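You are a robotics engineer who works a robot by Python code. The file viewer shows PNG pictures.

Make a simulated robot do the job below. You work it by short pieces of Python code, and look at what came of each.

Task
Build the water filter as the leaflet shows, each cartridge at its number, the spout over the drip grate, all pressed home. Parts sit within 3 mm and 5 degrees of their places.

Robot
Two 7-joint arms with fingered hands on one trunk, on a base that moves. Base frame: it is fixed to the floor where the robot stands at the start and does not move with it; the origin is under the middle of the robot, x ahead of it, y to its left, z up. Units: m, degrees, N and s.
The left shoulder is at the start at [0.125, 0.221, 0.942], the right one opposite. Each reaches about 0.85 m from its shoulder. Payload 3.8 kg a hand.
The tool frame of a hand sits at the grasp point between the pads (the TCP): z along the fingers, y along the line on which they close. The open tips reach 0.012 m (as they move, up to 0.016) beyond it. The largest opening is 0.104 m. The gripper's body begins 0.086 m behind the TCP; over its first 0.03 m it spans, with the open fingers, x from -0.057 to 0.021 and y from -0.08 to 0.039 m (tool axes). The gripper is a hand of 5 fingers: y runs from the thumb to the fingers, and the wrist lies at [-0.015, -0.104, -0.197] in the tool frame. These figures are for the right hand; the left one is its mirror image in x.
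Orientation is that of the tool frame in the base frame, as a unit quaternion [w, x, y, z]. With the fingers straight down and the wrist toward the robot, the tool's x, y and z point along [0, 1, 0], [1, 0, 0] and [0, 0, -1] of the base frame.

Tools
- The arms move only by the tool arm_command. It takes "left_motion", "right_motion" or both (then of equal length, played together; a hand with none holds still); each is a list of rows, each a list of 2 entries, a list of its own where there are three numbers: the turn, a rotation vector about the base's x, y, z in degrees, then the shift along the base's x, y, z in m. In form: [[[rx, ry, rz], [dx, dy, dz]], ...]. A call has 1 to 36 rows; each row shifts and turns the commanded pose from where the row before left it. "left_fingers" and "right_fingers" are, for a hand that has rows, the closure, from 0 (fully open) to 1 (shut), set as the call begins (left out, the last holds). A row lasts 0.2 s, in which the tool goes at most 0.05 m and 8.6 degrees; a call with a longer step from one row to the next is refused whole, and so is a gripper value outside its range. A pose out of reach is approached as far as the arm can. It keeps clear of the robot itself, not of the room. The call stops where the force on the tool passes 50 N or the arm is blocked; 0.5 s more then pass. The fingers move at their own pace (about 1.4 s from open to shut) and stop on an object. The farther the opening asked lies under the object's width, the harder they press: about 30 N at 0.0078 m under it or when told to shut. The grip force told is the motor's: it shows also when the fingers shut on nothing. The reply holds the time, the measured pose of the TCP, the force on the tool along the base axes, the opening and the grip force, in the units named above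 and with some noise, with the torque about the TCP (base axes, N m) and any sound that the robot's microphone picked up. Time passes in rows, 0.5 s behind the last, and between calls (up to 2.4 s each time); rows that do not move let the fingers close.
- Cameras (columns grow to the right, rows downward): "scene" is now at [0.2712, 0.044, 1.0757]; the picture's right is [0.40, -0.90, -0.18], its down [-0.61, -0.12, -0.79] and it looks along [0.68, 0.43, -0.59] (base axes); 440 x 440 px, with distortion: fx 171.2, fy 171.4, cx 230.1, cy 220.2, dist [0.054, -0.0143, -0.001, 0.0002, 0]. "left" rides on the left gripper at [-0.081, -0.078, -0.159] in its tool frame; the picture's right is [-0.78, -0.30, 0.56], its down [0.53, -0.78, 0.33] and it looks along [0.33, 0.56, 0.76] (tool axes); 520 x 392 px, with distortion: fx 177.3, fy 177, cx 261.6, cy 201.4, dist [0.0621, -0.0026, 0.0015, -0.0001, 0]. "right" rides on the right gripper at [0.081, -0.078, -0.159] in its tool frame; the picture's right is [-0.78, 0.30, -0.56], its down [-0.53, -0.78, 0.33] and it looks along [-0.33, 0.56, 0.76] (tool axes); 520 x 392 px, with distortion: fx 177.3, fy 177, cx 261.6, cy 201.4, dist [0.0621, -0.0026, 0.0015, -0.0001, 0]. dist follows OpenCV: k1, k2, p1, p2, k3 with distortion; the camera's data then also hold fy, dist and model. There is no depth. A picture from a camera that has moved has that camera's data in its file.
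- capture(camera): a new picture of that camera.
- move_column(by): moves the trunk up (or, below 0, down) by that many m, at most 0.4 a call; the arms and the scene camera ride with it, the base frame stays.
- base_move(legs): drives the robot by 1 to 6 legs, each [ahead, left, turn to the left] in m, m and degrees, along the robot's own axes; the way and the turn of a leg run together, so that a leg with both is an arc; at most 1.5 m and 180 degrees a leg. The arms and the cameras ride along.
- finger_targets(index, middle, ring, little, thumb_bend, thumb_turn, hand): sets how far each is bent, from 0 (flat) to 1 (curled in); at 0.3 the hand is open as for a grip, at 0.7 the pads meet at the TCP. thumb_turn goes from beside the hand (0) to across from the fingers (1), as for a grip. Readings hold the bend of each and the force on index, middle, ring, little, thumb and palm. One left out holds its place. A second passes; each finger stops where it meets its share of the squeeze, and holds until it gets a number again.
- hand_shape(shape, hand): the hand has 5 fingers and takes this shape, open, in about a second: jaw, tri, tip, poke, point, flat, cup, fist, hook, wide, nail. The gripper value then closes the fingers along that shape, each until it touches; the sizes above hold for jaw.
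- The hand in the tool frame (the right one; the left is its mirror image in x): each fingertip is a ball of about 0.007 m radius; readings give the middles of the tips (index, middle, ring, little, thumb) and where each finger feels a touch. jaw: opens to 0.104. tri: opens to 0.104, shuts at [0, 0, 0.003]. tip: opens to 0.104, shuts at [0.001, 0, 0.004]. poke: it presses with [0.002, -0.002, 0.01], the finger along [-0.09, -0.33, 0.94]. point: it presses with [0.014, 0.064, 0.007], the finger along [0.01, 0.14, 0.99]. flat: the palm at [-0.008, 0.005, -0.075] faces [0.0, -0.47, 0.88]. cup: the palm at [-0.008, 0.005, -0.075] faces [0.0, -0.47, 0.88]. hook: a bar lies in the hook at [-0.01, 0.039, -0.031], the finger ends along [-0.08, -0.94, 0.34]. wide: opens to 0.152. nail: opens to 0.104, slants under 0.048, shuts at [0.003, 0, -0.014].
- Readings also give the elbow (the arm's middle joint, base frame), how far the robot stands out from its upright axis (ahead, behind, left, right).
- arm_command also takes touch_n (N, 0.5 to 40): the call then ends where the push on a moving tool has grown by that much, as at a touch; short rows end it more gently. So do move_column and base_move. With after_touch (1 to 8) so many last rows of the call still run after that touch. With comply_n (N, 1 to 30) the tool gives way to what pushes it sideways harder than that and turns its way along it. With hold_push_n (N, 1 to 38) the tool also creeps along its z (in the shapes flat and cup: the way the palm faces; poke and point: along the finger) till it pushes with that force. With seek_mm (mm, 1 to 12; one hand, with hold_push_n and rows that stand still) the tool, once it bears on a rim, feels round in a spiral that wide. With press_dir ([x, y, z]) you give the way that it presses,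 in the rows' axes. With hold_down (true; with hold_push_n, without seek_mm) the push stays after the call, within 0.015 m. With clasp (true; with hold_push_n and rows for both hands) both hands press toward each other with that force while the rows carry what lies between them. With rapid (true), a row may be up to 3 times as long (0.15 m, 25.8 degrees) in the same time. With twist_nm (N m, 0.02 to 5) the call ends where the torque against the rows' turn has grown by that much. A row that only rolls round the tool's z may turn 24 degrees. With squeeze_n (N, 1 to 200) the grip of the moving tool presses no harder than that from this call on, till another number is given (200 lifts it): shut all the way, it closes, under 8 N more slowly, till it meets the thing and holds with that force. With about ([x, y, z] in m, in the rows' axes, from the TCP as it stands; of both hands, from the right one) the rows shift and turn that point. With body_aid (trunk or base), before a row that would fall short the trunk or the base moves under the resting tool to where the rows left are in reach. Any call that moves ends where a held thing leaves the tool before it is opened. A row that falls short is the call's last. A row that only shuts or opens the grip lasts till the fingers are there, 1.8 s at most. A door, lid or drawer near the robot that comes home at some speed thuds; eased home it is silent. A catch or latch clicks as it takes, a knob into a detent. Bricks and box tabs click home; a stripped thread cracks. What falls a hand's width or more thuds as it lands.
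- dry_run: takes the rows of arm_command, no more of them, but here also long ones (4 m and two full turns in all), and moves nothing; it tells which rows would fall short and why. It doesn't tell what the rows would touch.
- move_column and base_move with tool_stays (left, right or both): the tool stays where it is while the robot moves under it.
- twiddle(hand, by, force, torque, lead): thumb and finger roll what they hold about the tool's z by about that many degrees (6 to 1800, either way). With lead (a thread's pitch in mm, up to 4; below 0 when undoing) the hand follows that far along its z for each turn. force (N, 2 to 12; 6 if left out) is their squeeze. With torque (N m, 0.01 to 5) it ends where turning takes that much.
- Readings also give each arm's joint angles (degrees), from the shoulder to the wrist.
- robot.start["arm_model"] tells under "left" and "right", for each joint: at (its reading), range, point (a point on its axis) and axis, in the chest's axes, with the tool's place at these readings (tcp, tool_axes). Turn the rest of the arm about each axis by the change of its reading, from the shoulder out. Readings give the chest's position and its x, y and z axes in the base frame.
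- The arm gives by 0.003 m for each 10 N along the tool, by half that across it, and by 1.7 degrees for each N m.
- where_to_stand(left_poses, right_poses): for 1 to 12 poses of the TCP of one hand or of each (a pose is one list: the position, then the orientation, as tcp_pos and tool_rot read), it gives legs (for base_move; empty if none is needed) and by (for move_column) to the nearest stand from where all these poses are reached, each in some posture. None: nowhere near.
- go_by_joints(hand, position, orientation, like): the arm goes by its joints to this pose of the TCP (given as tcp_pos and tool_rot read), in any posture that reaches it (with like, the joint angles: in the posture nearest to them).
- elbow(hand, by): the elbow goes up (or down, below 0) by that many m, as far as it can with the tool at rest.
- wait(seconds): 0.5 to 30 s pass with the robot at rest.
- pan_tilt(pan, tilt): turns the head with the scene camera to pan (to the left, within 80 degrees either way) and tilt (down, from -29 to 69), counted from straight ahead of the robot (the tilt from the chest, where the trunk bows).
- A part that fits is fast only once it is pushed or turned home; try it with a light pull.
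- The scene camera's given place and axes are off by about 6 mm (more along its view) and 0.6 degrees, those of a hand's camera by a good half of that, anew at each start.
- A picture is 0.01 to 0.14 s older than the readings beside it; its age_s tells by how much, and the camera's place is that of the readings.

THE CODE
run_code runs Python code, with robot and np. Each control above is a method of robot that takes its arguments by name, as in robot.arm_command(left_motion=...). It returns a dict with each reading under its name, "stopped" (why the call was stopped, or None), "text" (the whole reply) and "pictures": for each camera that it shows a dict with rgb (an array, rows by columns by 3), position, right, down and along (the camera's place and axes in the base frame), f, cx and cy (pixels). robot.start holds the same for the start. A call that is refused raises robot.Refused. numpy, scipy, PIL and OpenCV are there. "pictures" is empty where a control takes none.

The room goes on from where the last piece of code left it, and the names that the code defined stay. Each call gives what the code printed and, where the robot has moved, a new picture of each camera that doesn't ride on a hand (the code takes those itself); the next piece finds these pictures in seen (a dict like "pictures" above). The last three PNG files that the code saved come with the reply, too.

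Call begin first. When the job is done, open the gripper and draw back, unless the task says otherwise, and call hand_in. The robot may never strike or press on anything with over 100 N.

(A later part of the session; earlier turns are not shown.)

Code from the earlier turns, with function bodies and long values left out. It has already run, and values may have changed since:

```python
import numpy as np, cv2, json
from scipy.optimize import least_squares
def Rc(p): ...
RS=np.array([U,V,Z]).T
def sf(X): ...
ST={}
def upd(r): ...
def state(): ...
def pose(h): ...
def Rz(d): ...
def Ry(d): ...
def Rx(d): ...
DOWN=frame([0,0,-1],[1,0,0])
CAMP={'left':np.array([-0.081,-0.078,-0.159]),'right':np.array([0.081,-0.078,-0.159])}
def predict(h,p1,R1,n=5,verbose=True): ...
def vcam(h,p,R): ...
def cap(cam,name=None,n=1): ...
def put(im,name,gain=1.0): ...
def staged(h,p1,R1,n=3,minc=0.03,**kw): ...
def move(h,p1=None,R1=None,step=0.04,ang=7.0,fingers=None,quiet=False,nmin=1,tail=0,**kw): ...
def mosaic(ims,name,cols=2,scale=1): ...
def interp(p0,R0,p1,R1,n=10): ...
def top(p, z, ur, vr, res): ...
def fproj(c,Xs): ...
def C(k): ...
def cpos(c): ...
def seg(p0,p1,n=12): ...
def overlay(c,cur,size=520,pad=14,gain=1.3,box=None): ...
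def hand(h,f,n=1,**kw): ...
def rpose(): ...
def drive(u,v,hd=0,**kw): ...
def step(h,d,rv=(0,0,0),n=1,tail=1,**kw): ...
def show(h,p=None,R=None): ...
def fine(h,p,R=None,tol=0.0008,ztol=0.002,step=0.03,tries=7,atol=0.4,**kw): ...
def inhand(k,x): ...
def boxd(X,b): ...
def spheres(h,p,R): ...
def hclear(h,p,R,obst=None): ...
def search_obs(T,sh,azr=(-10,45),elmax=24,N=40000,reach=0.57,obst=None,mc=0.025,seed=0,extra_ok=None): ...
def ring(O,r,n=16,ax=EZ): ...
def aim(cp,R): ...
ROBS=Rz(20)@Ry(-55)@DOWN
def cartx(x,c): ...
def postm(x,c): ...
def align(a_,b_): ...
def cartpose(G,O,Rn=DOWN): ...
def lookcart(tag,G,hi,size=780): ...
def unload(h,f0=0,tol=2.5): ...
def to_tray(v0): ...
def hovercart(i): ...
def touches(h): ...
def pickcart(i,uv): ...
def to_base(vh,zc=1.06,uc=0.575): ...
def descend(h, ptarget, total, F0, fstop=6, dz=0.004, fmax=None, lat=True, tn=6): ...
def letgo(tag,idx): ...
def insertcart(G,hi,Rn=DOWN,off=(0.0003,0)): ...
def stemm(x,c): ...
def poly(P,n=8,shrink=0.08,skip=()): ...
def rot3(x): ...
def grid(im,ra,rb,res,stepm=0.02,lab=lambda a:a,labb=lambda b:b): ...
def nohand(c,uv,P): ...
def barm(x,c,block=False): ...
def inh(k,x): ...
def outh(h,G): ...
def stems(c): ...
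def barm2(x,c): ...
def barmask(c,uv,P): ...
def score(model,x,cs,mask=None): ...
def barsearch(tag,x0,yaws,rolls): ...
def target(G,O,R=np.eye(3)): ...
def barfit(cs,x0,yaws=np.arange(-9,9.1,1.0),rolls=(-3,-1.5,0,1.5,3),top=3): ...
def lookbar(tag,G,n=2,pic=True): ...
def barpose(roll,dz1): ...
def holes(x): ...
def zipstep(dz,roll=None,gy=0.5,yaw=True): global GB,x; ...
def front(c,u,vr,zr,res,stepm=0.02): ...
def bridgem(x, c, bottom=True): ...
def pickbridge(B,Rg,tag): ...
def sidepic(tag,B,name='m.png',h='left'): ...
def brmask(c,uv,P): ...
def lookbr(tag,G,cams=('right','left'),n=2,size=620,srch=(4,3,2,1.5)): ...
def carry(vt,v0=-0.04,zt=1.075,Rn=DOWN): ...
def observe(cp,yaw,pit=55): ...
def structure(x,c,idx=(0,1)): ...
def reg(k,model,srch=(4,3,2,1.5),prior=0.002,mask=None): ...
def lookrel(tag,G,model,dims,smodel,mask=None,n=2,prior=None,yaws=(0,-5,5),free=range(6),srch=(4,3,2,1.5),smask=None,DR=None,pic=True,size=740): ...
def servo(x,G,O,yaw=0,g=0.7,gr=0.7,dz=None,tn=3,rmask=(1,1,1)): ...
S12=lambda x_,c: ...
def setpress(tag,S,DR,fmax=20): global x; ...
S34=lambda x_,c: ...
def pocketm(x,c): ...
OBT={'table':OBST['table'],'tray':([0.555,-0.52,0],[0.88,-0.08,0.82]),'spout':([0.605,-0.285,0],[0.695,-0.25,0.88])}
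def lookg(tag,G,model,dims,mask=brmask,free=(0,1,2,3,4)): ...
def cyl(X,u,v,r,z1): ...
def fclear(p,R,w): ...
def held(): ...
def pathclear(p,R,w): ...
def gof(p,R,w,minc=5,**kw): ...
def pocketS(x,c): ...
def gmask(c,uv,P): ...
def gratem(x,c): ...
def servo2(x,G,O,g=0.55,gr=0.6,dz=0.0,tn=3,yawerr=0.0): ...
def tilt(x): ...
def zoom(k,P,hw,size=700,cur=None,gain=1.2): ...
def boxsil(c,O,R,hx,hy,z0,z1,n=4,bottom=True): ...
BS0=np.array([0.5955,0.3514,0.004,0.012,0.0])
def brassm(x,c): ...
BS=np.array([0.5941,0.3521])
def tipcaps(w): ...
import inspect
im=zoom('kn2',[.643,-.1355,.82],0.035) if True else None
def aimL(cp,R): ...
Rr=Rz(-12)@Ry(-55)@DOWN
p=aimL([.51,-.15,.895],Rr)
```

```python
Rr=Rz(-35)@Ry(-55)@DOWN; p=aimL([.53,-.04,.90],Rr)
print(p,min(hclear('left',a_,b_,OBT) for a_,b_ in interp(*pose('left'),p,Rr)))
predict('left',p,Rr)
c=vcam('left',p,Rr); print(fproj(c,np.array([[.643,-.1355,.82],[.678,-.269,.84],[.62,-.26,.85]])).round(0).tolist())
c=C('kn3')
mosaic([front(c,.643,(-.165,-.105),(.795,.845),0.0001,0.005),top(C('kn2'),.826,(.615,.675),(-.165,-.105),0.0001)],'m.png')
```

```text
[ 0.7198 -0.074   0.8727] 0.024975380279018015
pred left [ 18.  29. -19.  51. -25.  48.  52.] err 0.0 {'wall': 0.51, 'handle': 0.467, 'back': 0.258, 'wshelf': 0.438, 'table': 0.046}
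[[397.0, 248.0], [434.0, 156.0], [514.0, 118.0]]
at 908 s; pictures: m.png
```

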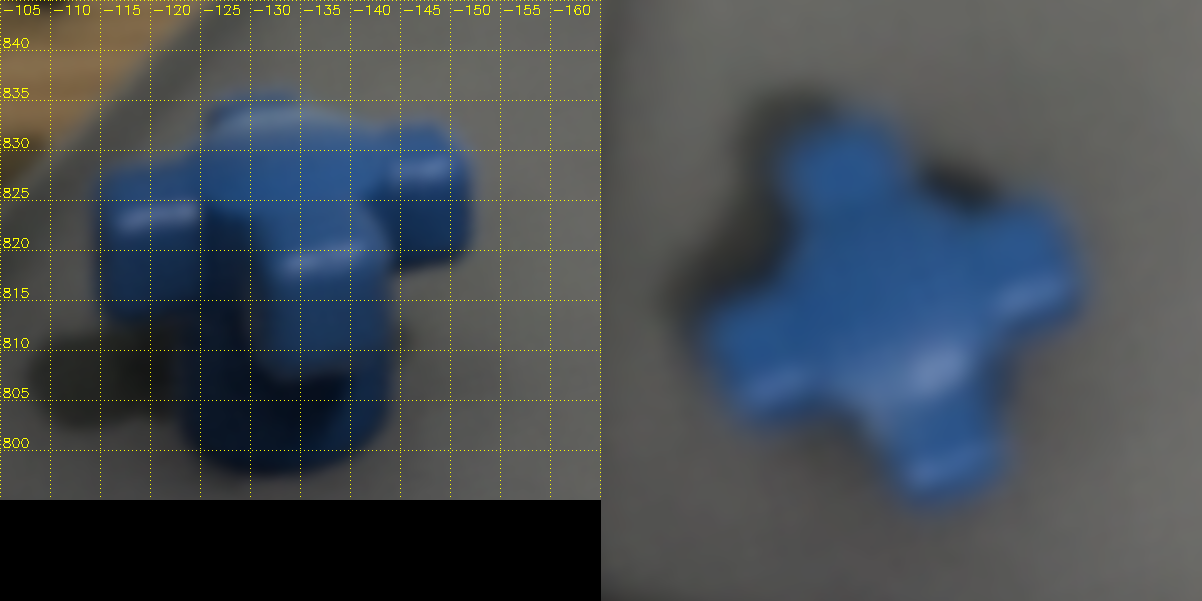

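```python
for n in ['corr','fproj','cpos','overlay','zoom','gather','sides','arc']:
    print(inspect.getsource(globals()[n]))
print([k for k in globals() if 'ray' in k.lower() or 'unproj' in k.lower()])
print({k:(v if k!='rgb' else None) for k,v in C('kn3').items()})
```

```text
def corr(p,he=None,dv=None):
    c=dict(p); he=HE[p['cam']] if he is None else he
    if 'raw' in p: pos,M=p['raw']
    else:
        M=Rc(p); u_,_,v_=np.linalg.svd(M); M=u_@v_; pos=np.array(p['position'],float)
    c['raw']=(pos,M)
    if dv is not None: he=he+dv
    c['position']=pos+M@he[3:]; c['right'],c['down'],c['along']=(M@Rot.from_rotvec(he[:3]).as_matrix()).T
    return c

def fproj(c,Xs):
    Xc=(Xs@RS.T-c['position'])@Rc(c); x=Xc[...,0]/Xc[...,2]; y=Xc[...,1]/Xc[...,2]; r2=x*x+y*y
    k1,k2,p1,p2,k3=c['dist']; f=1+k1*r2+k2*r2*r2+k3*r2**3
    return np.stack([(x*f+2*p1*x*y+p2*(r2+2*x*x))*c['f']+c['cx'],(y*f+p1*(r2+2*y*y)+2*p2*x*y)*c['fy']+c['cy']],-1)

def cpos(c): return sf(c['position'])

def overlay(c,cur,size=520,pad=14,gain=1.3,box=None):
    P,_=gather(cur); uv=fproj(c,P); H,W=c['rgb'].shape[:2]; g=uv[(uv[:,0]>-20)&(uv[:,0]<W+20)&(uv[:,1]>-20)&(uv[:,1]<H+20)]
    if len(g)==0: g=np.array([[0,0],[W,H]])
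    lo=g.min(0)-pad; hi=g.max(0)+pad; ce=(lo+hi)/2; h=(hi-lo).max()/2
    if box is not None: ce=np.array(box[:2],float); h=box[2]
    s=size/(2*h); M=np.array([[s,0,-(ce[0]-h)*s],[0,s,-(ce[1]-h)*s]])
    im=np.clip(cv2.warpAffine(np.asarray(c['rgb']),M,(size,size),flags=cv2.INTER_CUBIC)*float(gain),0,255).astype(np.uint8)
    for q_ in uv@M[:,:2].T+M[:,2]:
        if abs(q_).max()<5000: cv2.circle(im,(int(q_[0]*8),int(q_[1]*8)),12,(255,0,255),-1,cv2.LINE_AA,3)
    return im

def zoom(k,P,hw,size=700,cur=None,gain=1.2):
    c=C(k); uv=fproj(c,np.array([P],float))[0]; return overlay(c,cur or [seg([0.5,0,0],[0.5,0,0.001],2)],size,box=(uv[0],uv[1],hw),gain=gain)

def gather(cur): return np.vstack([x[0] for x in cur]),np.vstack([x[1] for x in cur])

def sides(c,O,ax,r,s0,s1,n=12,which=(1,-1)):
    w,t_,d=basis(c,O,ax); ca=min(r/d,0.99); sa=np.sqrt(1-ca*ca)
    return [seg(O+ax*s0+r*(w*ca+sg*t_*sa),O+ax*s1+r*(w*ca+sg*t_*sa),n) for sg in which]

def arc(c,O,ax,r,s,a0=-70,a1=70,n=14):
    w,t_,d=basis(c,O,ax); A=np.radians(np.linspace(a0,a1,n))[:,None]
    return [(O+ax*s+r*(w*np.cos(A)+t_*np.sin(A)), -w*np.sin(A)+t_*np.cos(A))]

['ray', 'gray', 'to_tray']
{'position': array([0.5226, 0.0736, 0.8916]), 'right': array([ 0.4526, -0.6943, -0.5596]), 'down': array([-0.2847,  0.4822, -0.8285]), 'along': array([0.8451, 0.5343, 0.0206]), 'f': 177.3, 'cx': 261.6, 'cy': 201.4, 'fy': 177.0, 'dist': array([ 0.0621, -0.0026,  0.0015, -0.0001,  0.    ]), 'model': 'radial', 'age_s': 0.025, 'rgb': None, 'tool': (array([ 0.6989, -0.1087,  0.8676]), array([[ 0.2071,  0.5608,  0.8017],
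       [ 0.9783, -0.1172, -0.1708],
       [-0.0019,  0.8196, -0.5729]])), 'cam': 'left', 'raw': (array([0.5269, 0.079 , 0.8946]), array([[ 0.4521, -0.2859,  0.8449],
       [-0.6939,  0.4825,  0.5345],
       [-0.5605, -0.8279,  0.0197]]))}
at 908 s; pictures: none, as the robot has not moved
```

```python
def rays(c,uv):
    K=np.array([[c['f'],0,c['cx']],[0,c['fy'],c['cy']],[0,0,1]])
    xy=cv2.undistortPointsIter(np.asarray(uv,float).reshape(-1,1,2),K,np.array(c['dist'],float),None,None,(cv2.TERM_CRITERIA_COUNT|cv2.TERM_CRITERIA_EPS,40,1e-10)).reshape(-1,2)
    d=(np.c_[xy,np.ones(len(xy))]@Rc(c).T)@RS; return d/np.linalg.norm(d,axis=1,keepdims=True)
def rbox(P,h,r): q=np.abs(P)-(np.array(h)-r); return np.linalg.norm(np.maximum(q,0),axis=-1)+np.minimum(q.max(-1),0)-r
def rcyl(P,R_,z0,z1,r):
    q=np.stack([np.hypot(P[...,0],P[...,1])-(R_-r),np.abs(P[...,2]-(z0+z1)/2)-((z1-z0)/2-r)],-1); return np.linalg.norm(np.maximum(q,0),axis=-1)+np.minimum(q.max(-1),0)-r
def knobsdf(P,d):
    R_,H,L_,hw,za,hh,rr,dome=d
    a=np.minimum(rbox(P-[0,0,za],(L_,hw,hh),rr),rbox(P-[0,0,za],(hw,L_,hh),rr)); b=rcyl(P,R_,0,H,0.0007)
    Rs=(R_**2+dome**2)/(2*dome); s=np.maximum(np.linalg.norm(P-[0,0,H+dome-Rs],axis=-1)-Rs,H-0.001-P[...,2]); s=np.maximum(s,np.hypot(P[...,0],P[...,1])-R_)
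    return np.minimum(np.minimum(a,b),s)
def raymin(c,D,x,sdf,zc=0.014,span=0.03,n=81):
    O=np.array(x[:3]); Rr=rot3(x[3:6]); cp=cpos(c); t0=D@(O+Rr[:,2]*zc-cp); T=t0[:,None]+np.linspace(-span,span,n)
    P=(cp+D[:,None]*T[...,None]-O)@Rr; S=sdf(P,x[6:]); j=S.argmin(1); return S.min(1)/T[np.arange(len(j)),j]*c['f']
def blueedge(c,P0,rad=0.03,th=0.16):
    im=np.asarray(c['rgb']).astype(np.float32); uv=fproj(c,np.array([P0],float))[0]; hw=int(rad/np.linalg.norm(cpos(c)-P0)*c['f']*1.5)+3
    b=cv2.GaussianBlur(im,(0,0),0.6); s=(b[...,2]-b[...,0])/(b[...,2]+b[...,0]+25); x0,y0=int(uv[0])-hw,int(uv[1])-hw; U=3
    M=np.array([[U,0,-x0*U],[0,U,-y0*U]],float); su=cv2.warpAffine(s,M,(2*hw*U,2*hw*U),flags=cv2.INTER_CUBIC)
    cs_,_=cv2.findContours((su>th).astype(np.uint8),cv2.RETR_EXTERNAL,cv2.CHAIN_APPROX_NONE); out=[]
    for ct in cs_:
        if cv2.contourArea(ct)<150: continue
        q=ct[:,0].astype(float)/U+[x0,y0]; from scipy.ndimage import gaussian_filter1d as gf
        q=gf(q,3,axis=0,mode='wrap'); t=np.roll(q,-2,0)-np.roll(q,2,0); t/=np.linalg.norm(t,axis=1,keepdims=True)+1e-9; N=np.c_[-t[:,1],t[:,0]]; q=q[::3]; N=N[::3]
        ss=np.arange(-2.5,2.51,0.25); pr=cv2.remap(im,(q[:,0,None]+N[:,0,None]*ss).astype(np.float32),(q[:,1,None]+N[:,1,None]*ss).astype(np.float32),cv2.INTER_CUBIC)
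        G=np.linalg.norm(pr[:,4:]-pr[:,:-4],axis=2); s2=ss[2:-2]; Wt=np.clip(G-0.7*G.max(1,keepdims=True),0,None)+1e-9; d=(Wt*s2).sum(1)/Wt.sum(1)
        ok=(G.max(1)>8)&(np.abs(d)<1.6); out.append((q+N*d[:,None])[ok])
    return np.vstack(out)
def silfit(sdf,x0,obs,free,prior,zc=0.014,span=0.03,n=81,sig=0.35,verbose=True):
    x=np.array(x0,float); free=list(free); Ds=[rays(c,uv) for c,uv in obs]
    def f(y,pr=True):
        xx=x.copy(); xx[free]=y; R_=[raymin(c,D,xx,sdf,zc,span,n)/sg for (c,_),D in zip(obs,Ds)]
        if pr: R_.append(np.repeat(((xx-np.array(x0))/np.array(prior))[free]/3,9))
        return np.concatenate(R_)
    for sg in (sig*3,sig):
        s=least_squares(f,x[free],loss='cauchy',x_scale=np.array(prior)[free],diff_step=None); x[free]=s.x
    rr=np.abs(f(s.x,False))*sg
    if verbose: print('sil n',len(rr),'med',np.median(rr).round(2),'inl',(rr<0.6).mean().round(2),'sd',(np.sqrt(np.diag(np.linalg.pinv(s.jac.T@s.jac)))*1000).round(2))
    return x
def silpic(c,x,sdf,pts=None,zc=0.014,span=0.03,size=600,n=61,gain=1.3,extra_=None,k=1.25):
    O=np.array(x[:3])+rot3(x[3:6])[:,2]*zc; uv=fproj(c,O[None])[0]; hw=span/np.linalg.norm(cpos(c)-O)*c['f']*k+3; s=size/(2*hw)
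    im=overlay(c,extra_ or [seg([0.5,0,0],[0.5,0,0.001],2)],size,box=(uv[0],uv[1],hw),gain=gain); m=120
    g=(np.arange(m)+0.5)/m*2*hw-hw; U_=np.stack(np.meshgrid(g+uv[0],g+uv[1]),-1).reshape(-1,2); S=raymin(c,rays(c,U_),x,sdf,zc,span,n).reshape(m,m)
    S=cv2.resize(S.astype(np.float32),(size,size),interpolation=cv2.INTER_LINEAR); cs_,_=cv2.findContours((S<0).astype(np.uint8),cv2.RETR_LIST,cv2.CHAIN_APPROX_NONE); cv2.drawContours(im,cs_,-1,(255,255,0),1)
    if pts is not None:
        for q_ in (pts-uv+hw)*s: cv2.circle(im,(int(q_[0]),int(q_[1])),2,(255,0,0),-1)
    return im
x0=[.643,-.134,.8045,0,0,np.radians(16.5),0.0105,0.0235,0.019,0.0055,0.0175,0.0055,0.002,0.002]
obs=[(C(k),blueedge(C(k),np.array([.643,-.135,.818]))) for k in ('kn2','kn3')]
xk=silfit(knobsdf,x0,obs,[0,1,2,5]+list(range(6,14)),[0.004]*3+[0.1]*3+[0.002]*6+[0.001]*2)
print(xk[:3],np.degrees(xk[3:6]),(xk[6:]*1000).round(2))
mosaic([silpic(c,xk,knobsdf,uv) for c,uv in obs],'m.png')
```

```text
sil n 214 med 0.24 inl 0.88 sd [ 0.27  0.08  0.21 12.94  0.09  0.24  0.15  0.24  0.15  0.23  0.51  0.99]
[ 0.6454 -0.1334  0.8028] [ 0.      0.     18.6925] [10.82 25.08 18.67  5.22 19.34  5.93  2.96  1.95]
at 908 s; pictures: m.png
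```

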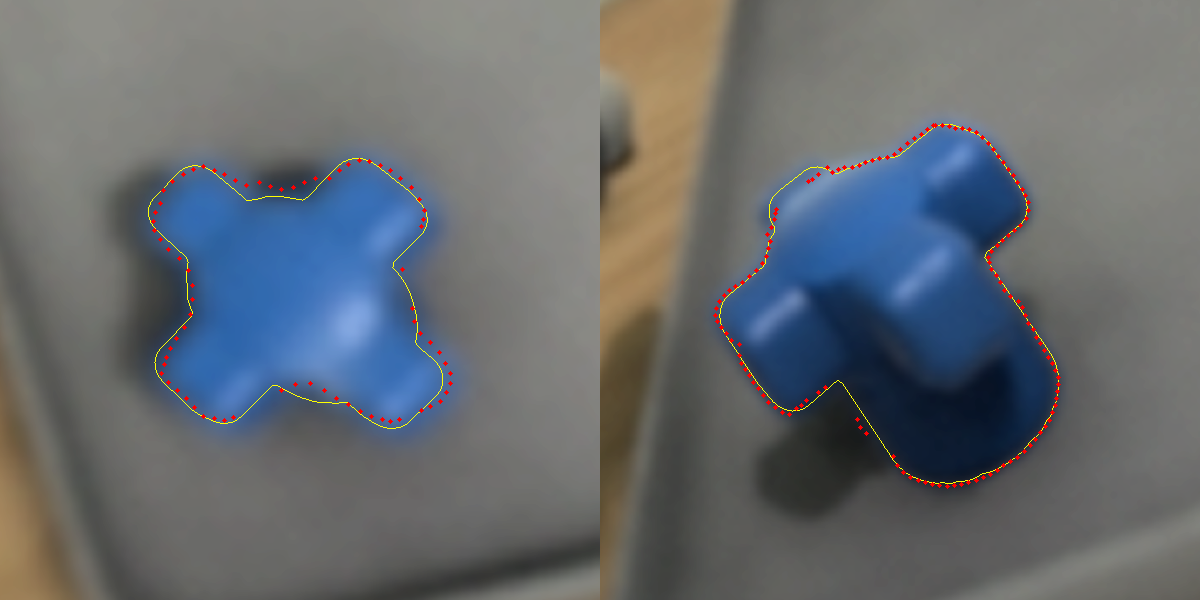

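```python
KD=list(xk[6:])
Rk0=Rx(-20)@DOWN
Kc=np.array([xk[0],xk[1],0.8222])
for yw in (-27,63):
    Rp=Rz(yw)@Rk0; print(yw); predict('left',Kc+[0,0,0.04],Rp); print(hclear('left',Kc+[0,0,0.04],Rp,{k:OBT[k] for k in ('table','spout')}))
Rp=Rz(-27)@Rk0
p,Rr=pose('left'); move('left',p+[0,0,0.045],Rr,quiet=True)
staged('left',Kc+[0,0,0.06],Rp,3)
hand('left',0.62)
fine('left',Kc+[0,0,0.035],Rp)
cap('left','kn4',3)
obs4=[(C('kn4'),blueedge(C('kn4'),np.array([.645,-.133,.818])))]
x4=silfit(knobsdf,xk,obs4,[0,1,5],[0.004]*3+[0.1]*3+[0.002]*8); print(x4[:3],np.degrees(x4[5]))
put(np.asarray(C('kn4')['rgb']),'a.png')
mosaic([silpic(c,x4,knobsdf,uv,k=2) for c,uv in obs4],'m.png')
```

```text
-27
pred left [ 43.  51. -65.  80.  91. -36. -11.] err 0.0001 {'wall': 0.439, 'handle': 0.392, 'back': 0.25, 'wshelf': 0.314, 'table': 0.086}
0.0656224898434549
63
pred left [  3. -22.   5.  97. -46. -62.  68.] err 0.0 {'wall': 0.661, 'handle': 0.607, 'back': 0.286, 'wshelf': 0.339, 'table': 0.072}
0.0656224898434549
left at [ 0.6448 -0.1339  0.8819] err [-0.6 -0.5 -0.3] 0.3 F [-0.6 -0.8  0. ] w 0.0394 g 0.2 q [96, 42, -145, 82, 12, 14, 109] 
{'wall': 0.486, 'handle': 0.489, 'back': 0.251, 'wshelf': 0.23, 'table': 0.14}
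left closure 0.62 w 0.0387 g 0.2 ff [0.0, 0.1, 0.0, 0.0, 0.1, 0.0] F [-0.   0.2  0. ] stop None
   tips [[-0.5, 27.6, 4.3], [9.0, -3.4, -47.1], [25.5, -6.8, -55.2], [35.8, -8.0, -61.2], [0.3, -28.1, 3.2]] bend [0.54, 0.93, 0.95, 0.96, 0.55, 1.0]
left at [ 0.6454 -0.1335  0.8581] err [ 0.1 -0.1  0.9] rot [ 0.2 -0.2 -0.2] F [-0.6 -0.4 -0.9] M [-0.   -0.01 -0.07] w 0.0383 g 0.0 q [90, 42, -141, 79, 12, 13, 107] clr 0.116 
sil n 75 med 0.25 inl 0.72 sd [ 0.15  0.15 10.41]
[ 0.6445 -0.1334  0.8028] 19.81401832055298
at 915 s; pictures: scene, a.png, m.png
```

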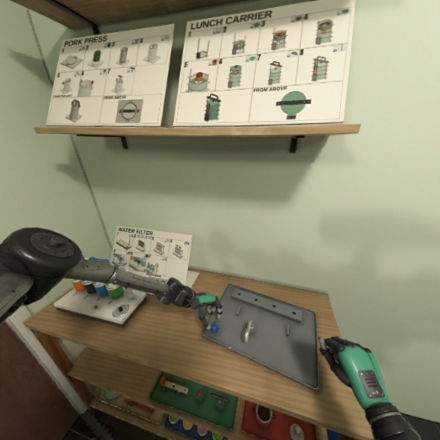

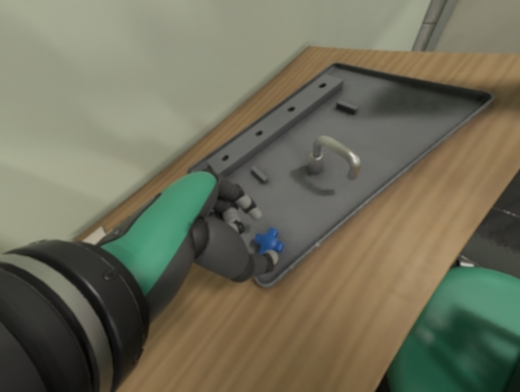

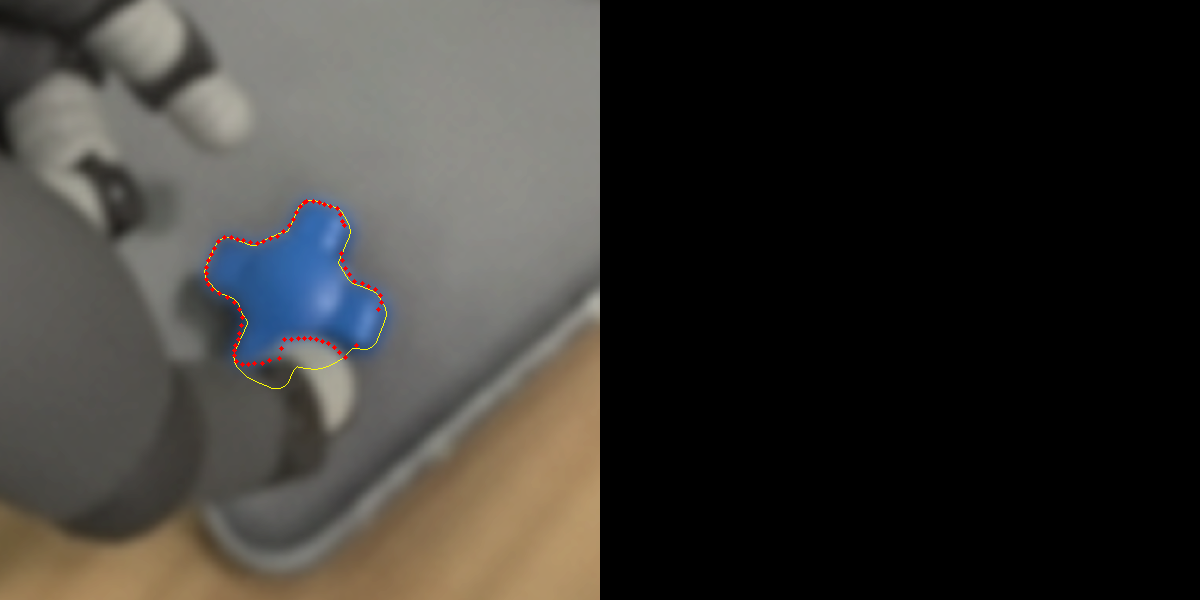

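```python
Rp=Rz(64)@Rk0
move('left',Kc+[0,0,0.07],Rz(-27)@Rk0,quiet=True)
for yw in (0,30,64):
    if not staged('left',Kc+[0,0,0.07],Rz(yw)@Rk0,2): break
print(sf(ST['left_elbow']))
fine('left',Kc+[0,0,0.04],Rp)
cap('left','kn5',3)
obs5=[(C('kn5'),blueedge(C('kn5'),np.array([.645,-.133,.818])))]
x5=silfit(knobsdf,xk,obs5,[0,1,5],[0.004]*3+[0.1]*3+[0.002]*8); print(x5[:3],np.degrees(x5[5]))
xa=silfit(knobsdf,xk,obs+obs4+obs5,[0,1,2,5]+list(range(6,14)),[0.004]*3+[0.1]*3+[0.002]*6+[0.001]*2); print(xa[:3],np.degrees(xa[5]),(xa[6:]*1000).round(2))
put(np.asarray(C('kn5')['rgb']),'a.png')
mosaic([silpic(c,xa,knobsdf,uv,k=1.3,size=500) for c,uv in obs+obs4+obs5],'m.png')
```

```text
left at [ 0.6458 -0.1326  0.8931] err [0.5 0.8 0.9] 0.3 F [-0.4 -0.1 -0.6] w 0.0382 g 0.0 q [95, 50, -137, 98, 20, -17, 114] 
{'wall': 0.458, 'handle': 0.462, 'back': 0.27, 'wshelf': 0.255, 'table': 0.153}
left at [ 0.6458 -0.1325  0.8916] err [ 0.4  0.9 -0.6] 0.3 F [ 0.3 -0.3  0.2] w 0.0382 g 0.1 q [81, 52, -120, 104, 20, -50, 130] 
{'wall': 0.457, 'handle': 0.443, 'back': 0.286, 'wshelf': 0.281, 'table': 0.151}
left at [ 0.6468 -0.132   0.8925] err [1.4 1.4 0.3] 0.2 F [-0.2 -0.1  0.4] w 0.0382 g 0.0 q [76, 41, -111, 100, 31, -79, 151] 
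{'wall': 0.5, 'handle': 0.474, 'back': 0.282, 'wshelf': 0.263, 'table': 0.154}
[0.3853 0.0618 1.2356]
left at [ 0.6451 -0.1333  0.861 ] err [-0.3  0.1 -1.2] rot [0.  0.1 0. ] F [-0.4 -0.2 -0.4] M [-0.01  0.03  0.  ] w 0.0382 g 0.1 q [72, 38, -112, 95, 28, -76, 153] clr 0.121 
sil n 85 med 0.49 inl 0.59 sd [ 0.21  0.16 13.6 ]
[ 0.6441 -0.1345  0.8028] 19.44468389943005
sil n 374 med 0.29 inl 0.73 sd [0.13 0.05 0.15 6.27 0.08 0.18 0.14 0.14 0.15 0.18 0.43 0.18]
[ 0.6448 -0.1336  0.8029] 19.77836372714756 [10.57 25.29 18.78  5.45 19.38  6.39  3.97  1.31]
at 927 s; pictures: scene, a.png, m.png
```

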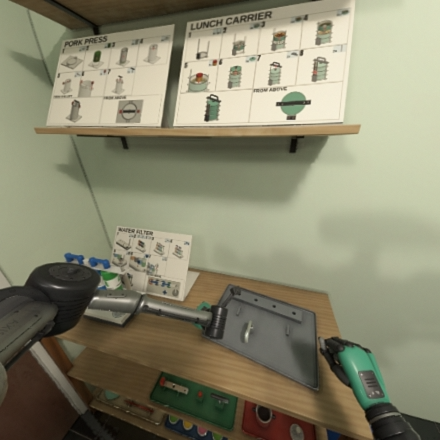

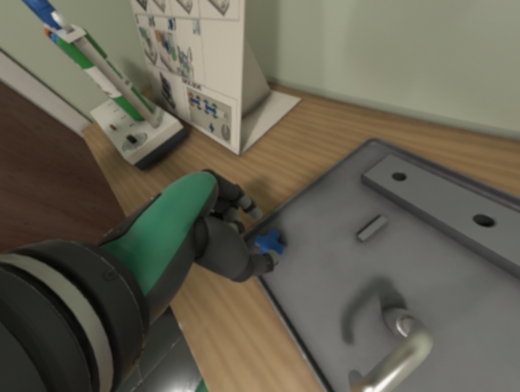

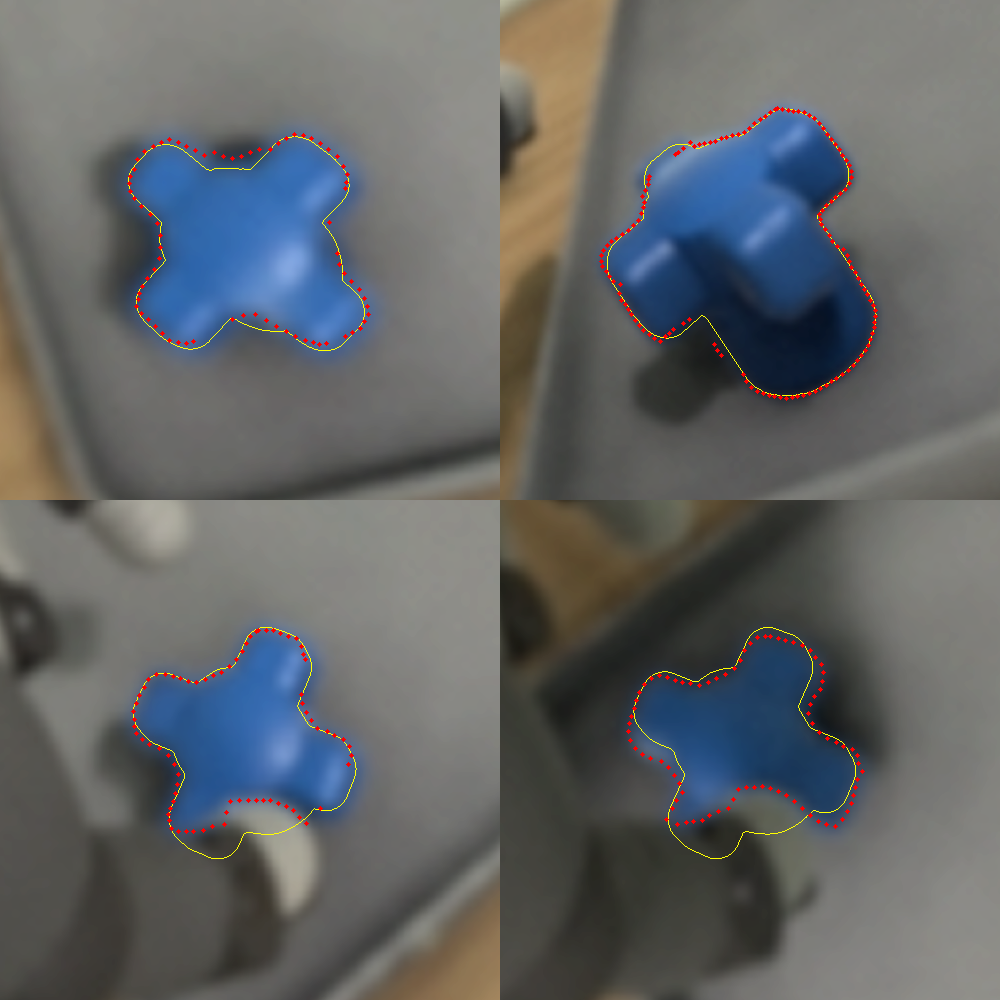

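```python
for i in range(2):
    r=upd(robot.elbow(hand='left',by=-0.12)); print(r['stopped'],sf(r['left_elbow'])); show('left')
print([ (j['range']) for j in robot.start['arm_model']['left']['joints']] if 'joints' in robot.start['arm_model']['left'] else robot.start['arm_model']['left'].keys())
```

```text
None [0.3037 0.0401 1.107 ]
left at [ 0.6457 -0.1338  0.8614]   F [0.9 0.1 0.7] M [0.02 0.   0.02] w 0.0382 g 0.1 q [33, 36, -61, 95, 4, -84, 126] clr 0.121 
None [ 0.2215 -0.0626  1.0281]
left at [ 0.6452 -0.1339  0.8617]   F [ 1.2 -0.   0.4] M [ 0.01 -0.   -0.02] w 0.0382 g 0.1 q [8, 11, -23, 95, -24, -79, 96] clr 0.122 
dict_keys(['at', 'range', 'point', 'axis', 'slides', 'tcp', 'tool_axes'])
at 930 s; pictures: scene
```

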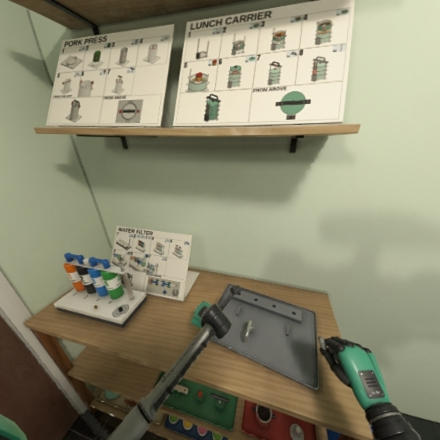

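```python
Rp=Rz(64.5)@Rk0; Kc=np.array([.6445,-.134,.8224]); Tp=Kc-Rp@np.array([0,0,0.0038])
hand('left',0.68)
fine('left',Tp+[0,0,0.022],Rp)
r=fine('left',Tp+[0,0,0.010],Rp,step=0.006,touch_n=2.5)
if not r['stopped']: r=fine('left',Tp,Rp,step=0.005,touch_n=2.5,ztol=0.0008)
print(touches('left'))
cap('left','kn6',3); o6=[(C('kn6'),blueedge(C('kn6'),np.array([.645,-.133,.818])))]
x6=silfit(knobsdf,xa,o6,[0,1,5],[0.004]*3+[0.1]*3+[0.002]*8); print(x6[:3],np.degrees(x6[5]))
p,Rr=pose('left'); print('in hand',(Rr.T@(x6[:3]+[0,0,0.0194]-p)*1000).round(1))
mosaic([silpic(c,x6,knobsdf,uv,k=1.6) for c,uv in o6],'m.png')
```

```text
left closure 0.68 w 0.0314 g 0.0 ff [0.0, 0.1, 0.0, 0.0, 0.0, 0.0] F [ 0.8 -1.2  0.1] stop None
   tips [[-0.2, 23.1, 3.3], [9.4, -2.6, -47.1], [25.5, -6.8, -55.2], [35.8, -8.0, -61.2], [-0.4, -24.1, 2.7]] bend [0.57, 0.93, 0.95, 0.96, 0.59, 1.0]
left at [ 0.6426 -0.1336  0.8496] err [-0.7 -0.1  1.6] rot [ 0.  -0.  -0.1] F [ 0.  -1.3 -0.2] M [-0.01 -0.    0.  ] w 0.032 g 0.1 q [9, 13, -26, 94, -23, -78, 100] clr 0.107 
left at [ 0.6443 -0.1348  0.8353] err [ 1.  -1.3 -0.7] rot [ 0.1 -0.2  0.3] F [-0.  -0.1  0. ] M [0.   0.01 0.  ] w 0.032 g 0.1 q [8, 13, -26, 91, -24, -76, 101] clr 0.094 
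left at [ 0.6426 -0.1334  0.8256] err [-0.7 -0.  -0.4] rot [ 0.2 -0.1 -0.4] F [ 0.   0.1 -0.6] M [0.02 0.01 0.  ] w 0.0321 g 0.2 q [8, 12, -26, 90, -24, -74, 101] clr 0.083 
[]
sil n 83 med 0.51 inl 0.53 sd [ 0.17  0.19 15.81]
[ 0.6459 -0.1339  0.8029] 18.81544820693145
in hand [-1.9  1.1  4.2]
at 943 s; pictures: scene, m.png
```

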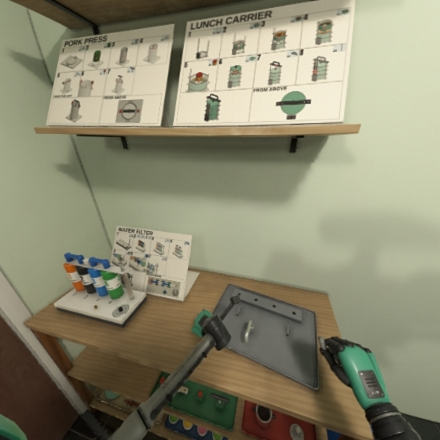

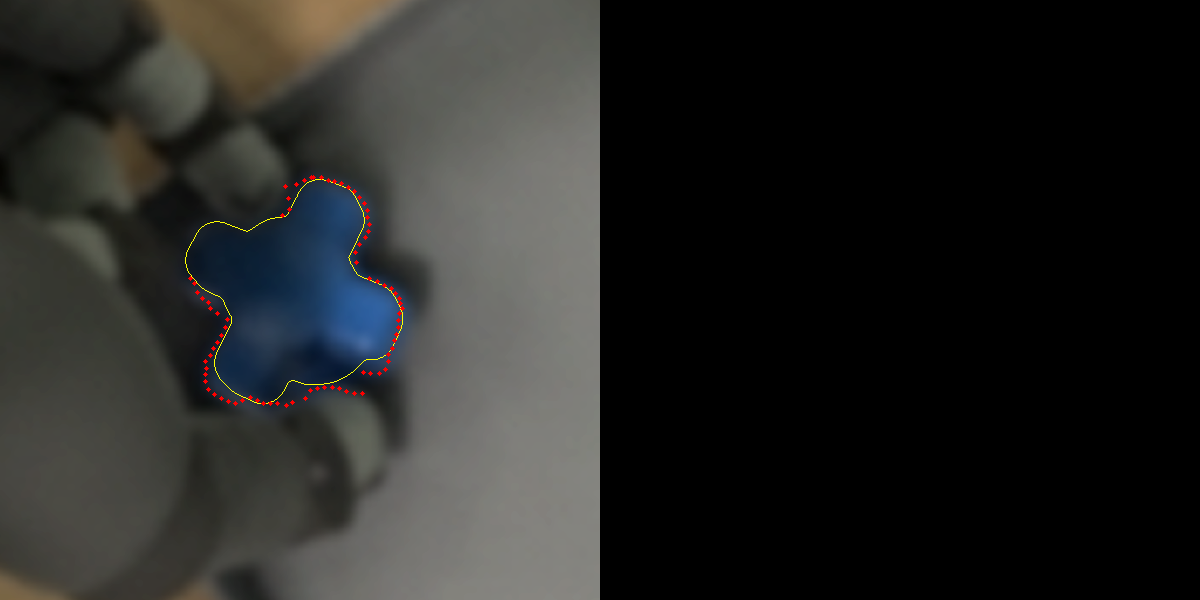

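```python
hand('left',1.0,n=8,squeeze_n=6)
hand('left',1.0,n=3,squeeze_n=6)
print(touches('left')); show('left')
cap('left','kn7',3); o7=[(C('kn7'),blueedge(C('kn7'),np.array([.645,-.133,.818])))]
x7=silfit(knobsdf,xa,o7,[0,1,5],[0.004]*3+[0.1]*3+[0.002]*8); print(x7[:3],np.degrees(x7[5]))
p,Rr=pose('left'); print('in hand',(Rr.T@(x7[:3]+[0,0,0.0194]-p)*1000).round(1))
mosaic([silpic(c,x7,knobsdf,uv,k=1.6) for c,uv in o7],'m.png')
```

```text
left closure 1.0 w 0.021 g 6.3 ff [4.8, 0.0, 0.0, 0.0, 4.6, 0.0] F [-0.2  0.5 -0.4] stop None
   tips [[-0.3, 17.0, 3.2], [8.2, -2.9, -59.0], [25.5, -5.0, -65.3], [37.2, -6.3, -70.6], [-0.9, -16.2, 3.2]] bend [0.62, 1.0, 1.0, 1.0, 0.63, 1.0]
left closure 1.0 w 0.021 g 6.4 ff [4.8, 0.0, 0.0, 0.0, 4.6, 0.0] F [-0.3  0.9 -0.2] stop None
   tips [[-0.3, 17.0, 3.2], [8.0, -2.5, -58.5], [25.5, -5.0, -65.3], [36.9, -5.4, -70.7], [-0.9, -16.2, 3.2]] bend [0.62, 1.0, 1.0, 1.0, 0.63, 1.0]
['left_touch: [[0.0002, 0.0137, 0.0031], -, -, -, [0.0008, -0.0127, 0.0024]]']
left at [ 0.6426 -0.1334  0.8255]   F [-0.3  0.9 -0.2] M [ 0.02  0.02 -0.03] w 0.021 g 6.4 q [8, 12, -26, 90, -24, -74, 101] clr 0.083 
sil n 81 med 0.47 inl 0.56 sd [ 0.13  0.21 10.28]
[ 0.6453 -0.1321  0.8029] 17.173257109485483
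in hand [-0.6  2.4  3.6]
at 946 s; pictures: scene, m.png
```

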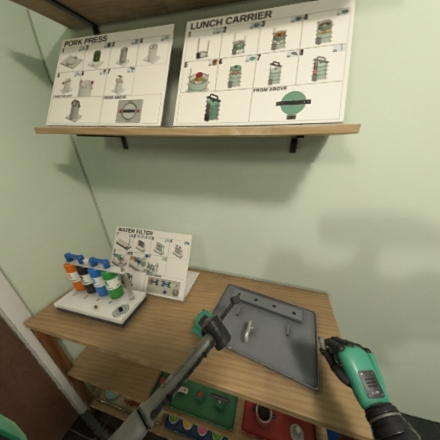

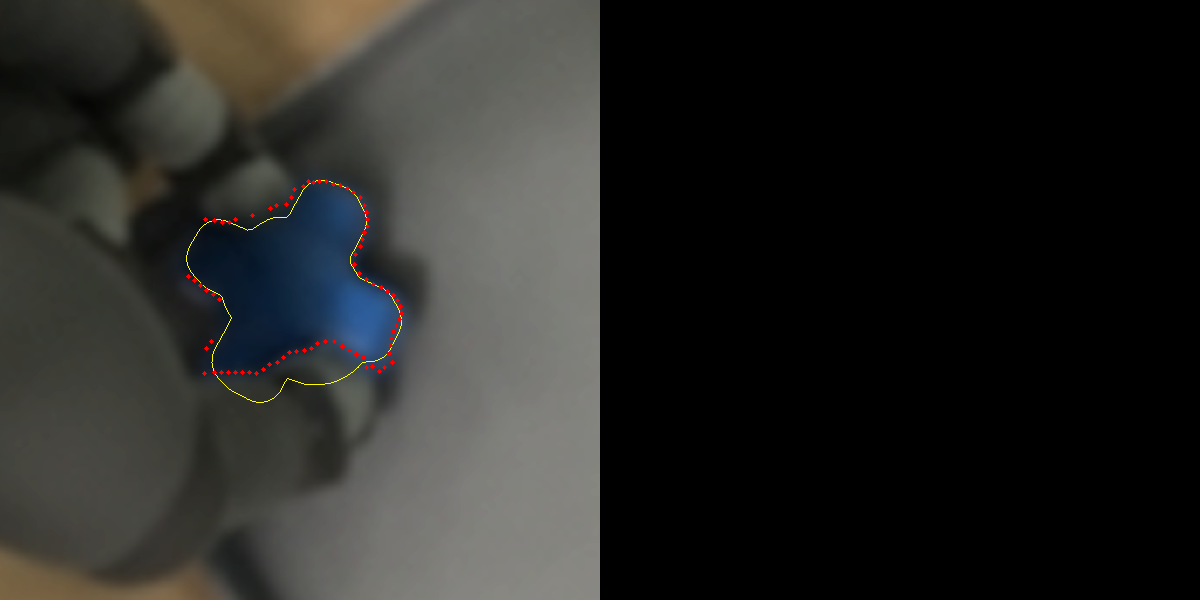

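```python
p,Rr=pose('left')
Gk=(np.array([-0.0005,0.0005,0.0032])+Rr.T@np.array([0,0,-0.0196]), Rr.T@Rz(19.5))
print(outh('left',Gk))
step('left',[0,0,0.012],n=4,tail=1); show('left'); print(touches('left'),ST['left_finger forces'])
if held():
    step('left',[0,0,0.05],n=5,tail=1); show('left'); print(touches('left'),ST['left_finger forces'])
cap('left','kn8',3); x=np.r_[outh('left',Gk),xa[6:]]
put(np.asarray(C('kn8')['rgb']),'a.png')
mosaic([silpic(C('kn8'),x,knobsdf,None,k=1.6,gain=2)],'m.png')
```

```text
[np.float64(0.6442201241448885), np.float64(-0.1336677201524504), np.float64(0.8030666760277073), np.float64(-1.7333849748093136e-17), np.float64(-1.6305802077488874e-17), np.float64(0.3403392041388943)]
left at [ 0.6432 -0.1345  0.8353]   F [-0.2 -0.2 -0.2] M [-0.02  0.01  0.  ] w 0.021 g 6.2 q [8, 13, -25, 92, -24, -76, 100] clr 0.095 
['left_touch: [[0.0007, 0.0125, 0.0033], -, -, -, [0.0001, -0.012, 0.0034]]'] [4.7, 0.0, 0.0, 0.0, 4.6, 0.0]
left at [ 0.644  -0.1343  0.8869]   F [ 0.3 -0.3 -0.4] M [0.04 0.01 0.01] w 0.021 g 6.0 q [10, 14, -25, 99, -22, -83, 96] clr 0.144 
['left_touch: [[-0.0002, 0.0127, 0.0034], -, -, -, [-0.0005, -0.0109, 0.003]]'] [4.7, 0.1, 0.1, 0.1, 4.4, 0.0]
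at 948 s; pictures: scene, a.png, m.png
```

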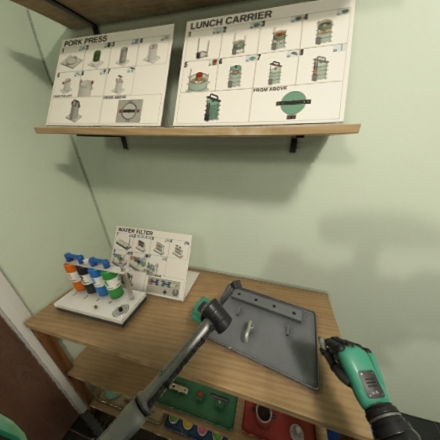

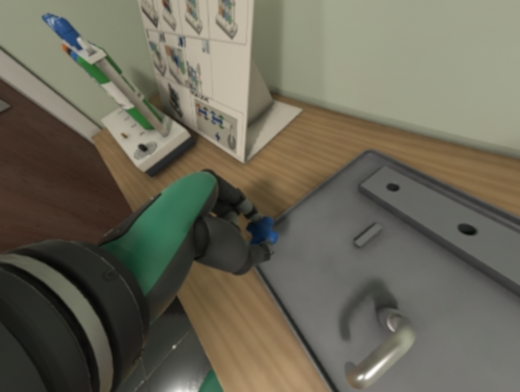

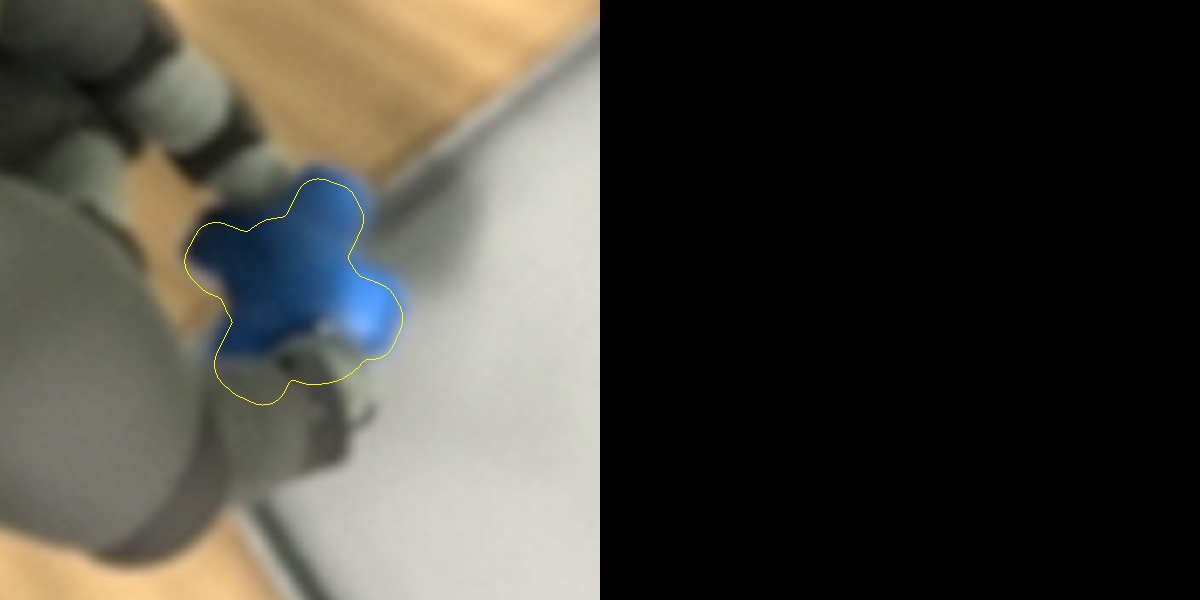

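```python
print((np.array(ST['left_fingertips'])*1000).round(1).tolist())
Rk=Rz(45)@Rk0
(u0,vv),_=rpose(); p,Rr=pose('left')
move('left',[p[0],p[1],0.935],Rr,step=0.02,quiet=True)
pr,Rq=pose('right'); move('right',[0.60,vv-0.10,0.97],ROBS,quiet=True)
ok=held() and staged('left',[0.565,vv+0.27,0.935],Rk,3,step=0.025) and held()
print(ok,sf(ST['left_elbow']),(np.array(ST['left_fingertips'])*1000).round(1).tolist())
for v_ in (0.15,0.23,0.3): print(fclear(np.array([0.565,v_,0.935]),Rk,0.021))
if ok:
    drive(0.145,-0.22); print(held())
    drive(0.145,-0.04); state(); print(held()); show('left'); show('right'); print(sf(ST['left_elbow']))
```

```text
[[-0.3, 17.0, 3.2], [8.0, -2.5, -58.5], [25.5, -5.0, -65.3], [36.9, -5.4, -70.7], [-0.9, -16.2, 3.2]]
left at [ 0.5662 -0.0629  0.9359] err [ 1.2 -0.1  0.9] 0.6 F [-0.6  0.6 -0.1] w 0.021 g 6.2 q [-11, 34, -9, 125, 1, -75, 79] 
{'wall': 0.51, 'handle': 0.46, 'back': 0.37, 'wshelf': 0.3, 'table': 0.194}
True [0.1371 0.0524 1.0656] [[-0.3, 17.0, 3.2], [8.0, -2.5, -58.5], [25.5, -5.0, -65.3], [36.9, -5.4, -70.7], [-0.9, -16.2, 3.2]]
{'post': 77.1, 'cart': 116.8, 'bar': 66.7, 'bridge': 126.1}
{'post': 56.3, 'cart': 56.4, 'bar': 52.1, 'bridge': 70.9}
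{'post': 89.7, 'cart': 38.9, 'bar': 52.1, 'bridge': 57.9}
robot (array([ 0.1423, -0.2166]), 0.09999999999999787) stop None out [0.461, 0.376, 0.452, 0.518]
True
robot (array([ 0.1414, -0.0434]), 0.09999999999999787) stop None out [0.461, 0.378, 0.452, 0.519]
True
left at [0.5652 0.2241 0.9357]   F [-0.  -1.2  0.8] M [0.03 0.02 0.02] w 0.0211 g 6.3 q [-11, 34, -9, 125, 1, -75, 79] clr 0.186 
right at [ 0.5999 -0.145   0.9714]   F [ 0.8  0.3 -0.4] M [0.01 0.   0.04] w 0.0963 g 0.1 q [29, 56, -80, 113, -74, -50, 123] clr 0.165 
[0.137  0.3311 1.064 ]
at 957 s; pictures: scene
```

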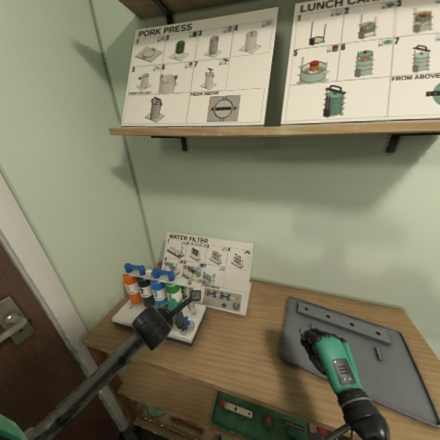

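```python
predict('left',[.592,.353,.866],Rk)
staged('left',[.565,.335,.925],Rk,2,step=0.025); print(held())
for cp,yaw,pit in [([.45,.16,.905],28,55),([.43,.20,.905],20,55),([.42,.22,.90],10,55),([.46,.15,.89],30,60),([.40,.24,.90],15,55)]:
    Rr=Rz(yaw)@Ry(-pit)@DOWN; p=aim(cp,Rr); c=vcam('right',p,Rr)
    PL,rl=spheres('left',np.array([.592,.353,.866]),Rk); PR,rr_=spheres('right',p,Rr); dd=(np.linalg.norm(PL[:,None]-PR[None],axis=2)-rl[:,None]-rr_[None]).min()
    print(cp,yaw,pit,'tcp',p,'clr',round(hclear('right',p,Rr),3),'hands',round(dd,3),'px',fproj(c,np.array([[.594,.352,.85]])).round(0).tolist()); predict('right',p,Rr)
cap('left','kn9',3); put(np.asarray(C('kn9')['rgb']),'a.png')
```

```text
pred left [-13.  42.  -0. 104.  15. -51.  71.] err 0.0 {'wall': 0.19, 'handle': 0.157, 'back': 0.344, 'wshelf': 0.31, 'table': 0.124}
left at [0.5686 0.3353 0.9251] err [3.6 0.3 0.1] 0.3 F [ 0.4  0.9 -0.7] w 0.0205 g 6.4 q [-20, 43, 7, 118, 18, -60, 71] 
{'wall': 0.181, 'handle': 0.162, 'back': 0.368, 'wshelf': 0.308, 'table': 0.184}
True
[0.45, 0.16, 0.905] 28 55 tcp [0.6425 0.1706 0.8777] clr 0.03 hands 0.12 px [[70.0, 150.0]]
pred right [ 36.  -8. -88.  46. -82. -47. 132.] err 0.0 {'wall': 0.44, 'handle': 0.39, 'back': 0.342, 'wshelf': 0.388, 'table': 0.061}
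[0.43, 0.2, 0.905] 20 55 tcp [0.6221 0.1837 0.8777] clr 0.016 hands 0.103 px [[83.0, 160.0]]
pred right [ 32. -15. -87.  42. -79. -55. 125.] err 0.0 {'wall': 0.4, 'handle': 0.35, 'back': 0.368, 'wshelf': 0.39, 'table': 0.071}
[0.42, 0.22, 0.9] 10 55 tcp [0.6064 0.1706 0.8727] clr 0.017 hands 0.102 px [[56.0, 143.0]]
pred right [ 28. -20. -85.  37. -77. -65. 122.] err 0.0 {'wall': 0.38, 'handle': 0.331, 'back': 0.389, 'wshelf': 0.393, 'table': 0.07}
[0.46, 0.15, 0.89] 30 60 tcp [0.6535 0.1682 0.878 ] clr 0.032 hands 0.128 px [[55.0, 148.0]]
pred right [ 38. -12. -92.  35. -91. -51. 145.] err 0.0 {'wall': 0.45, 'handle': 0.404, 'back': 0.333, 'wshelf': 0.389, 'table': 0.039}
[0.4, 0.24, 0.9] 15 55 tcp [0.59   0.207  0.8727] clr 0.001 hands 0.088 px [[127.0, 174.0]]
pred right [ 29. -22. -90.  35. -76. -63. 124.] err 0.0052 {'wall': 0.364, 'handle': 0.315, 'back': 0.393, 'wshelf': 0.394, 'table': 0.075}
at 959 s; pictures: scene, a.png
```

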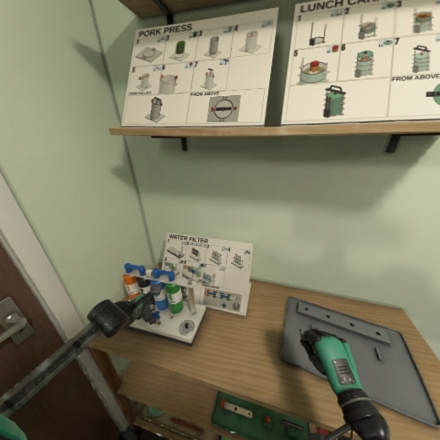

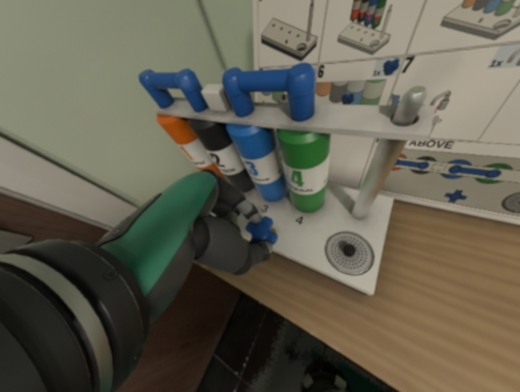

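```python
observe([.45,.16,.905],28)
gof(np.array([.572,.375,.895]),Rk,0.021,step=0.015,touch_n=4,tries=2); print(held())
cap('left','ka1L',3); cap('right','ka1R',3)
print(BS,BS0)
xb=[BS[0],BS[1],BS0[2],BS0[3],0]
mosaic([overlay(C(k),brassm(xb,C(k)),600,pad=30) for k in ('ka1L','ka1R')],'m.png')
put(np.asarray(C('ka1R')['rgb']),'a.png')
```

```text
obs clearance 0.03
right at [0.643  0.1684 0.8776] err [ 0.4 -2.2 -0.1] 0.2 F [0.  0.1 0.6] w 0.0963 g 0.0 q [36, -6, -87, 49, -82, -47, 130] 
left at [0.5719 0.3745 0.8936] err [-0.1 -0.5 -1.4] rot [-0.2 -0.1 -0.3] F [-1.1  0.4  0. ] M [ 0.   -0.02  0.  ] w 0.0205 g 6.1 q [-20, 44, 9, 110, 21, -53, 67] clr 0.146 
True
[0.5941 0.3521] [0.5955 0.3514 0.004  0.012  0.    ]
at 968 s; pictures: scene, m.png, a.png
```

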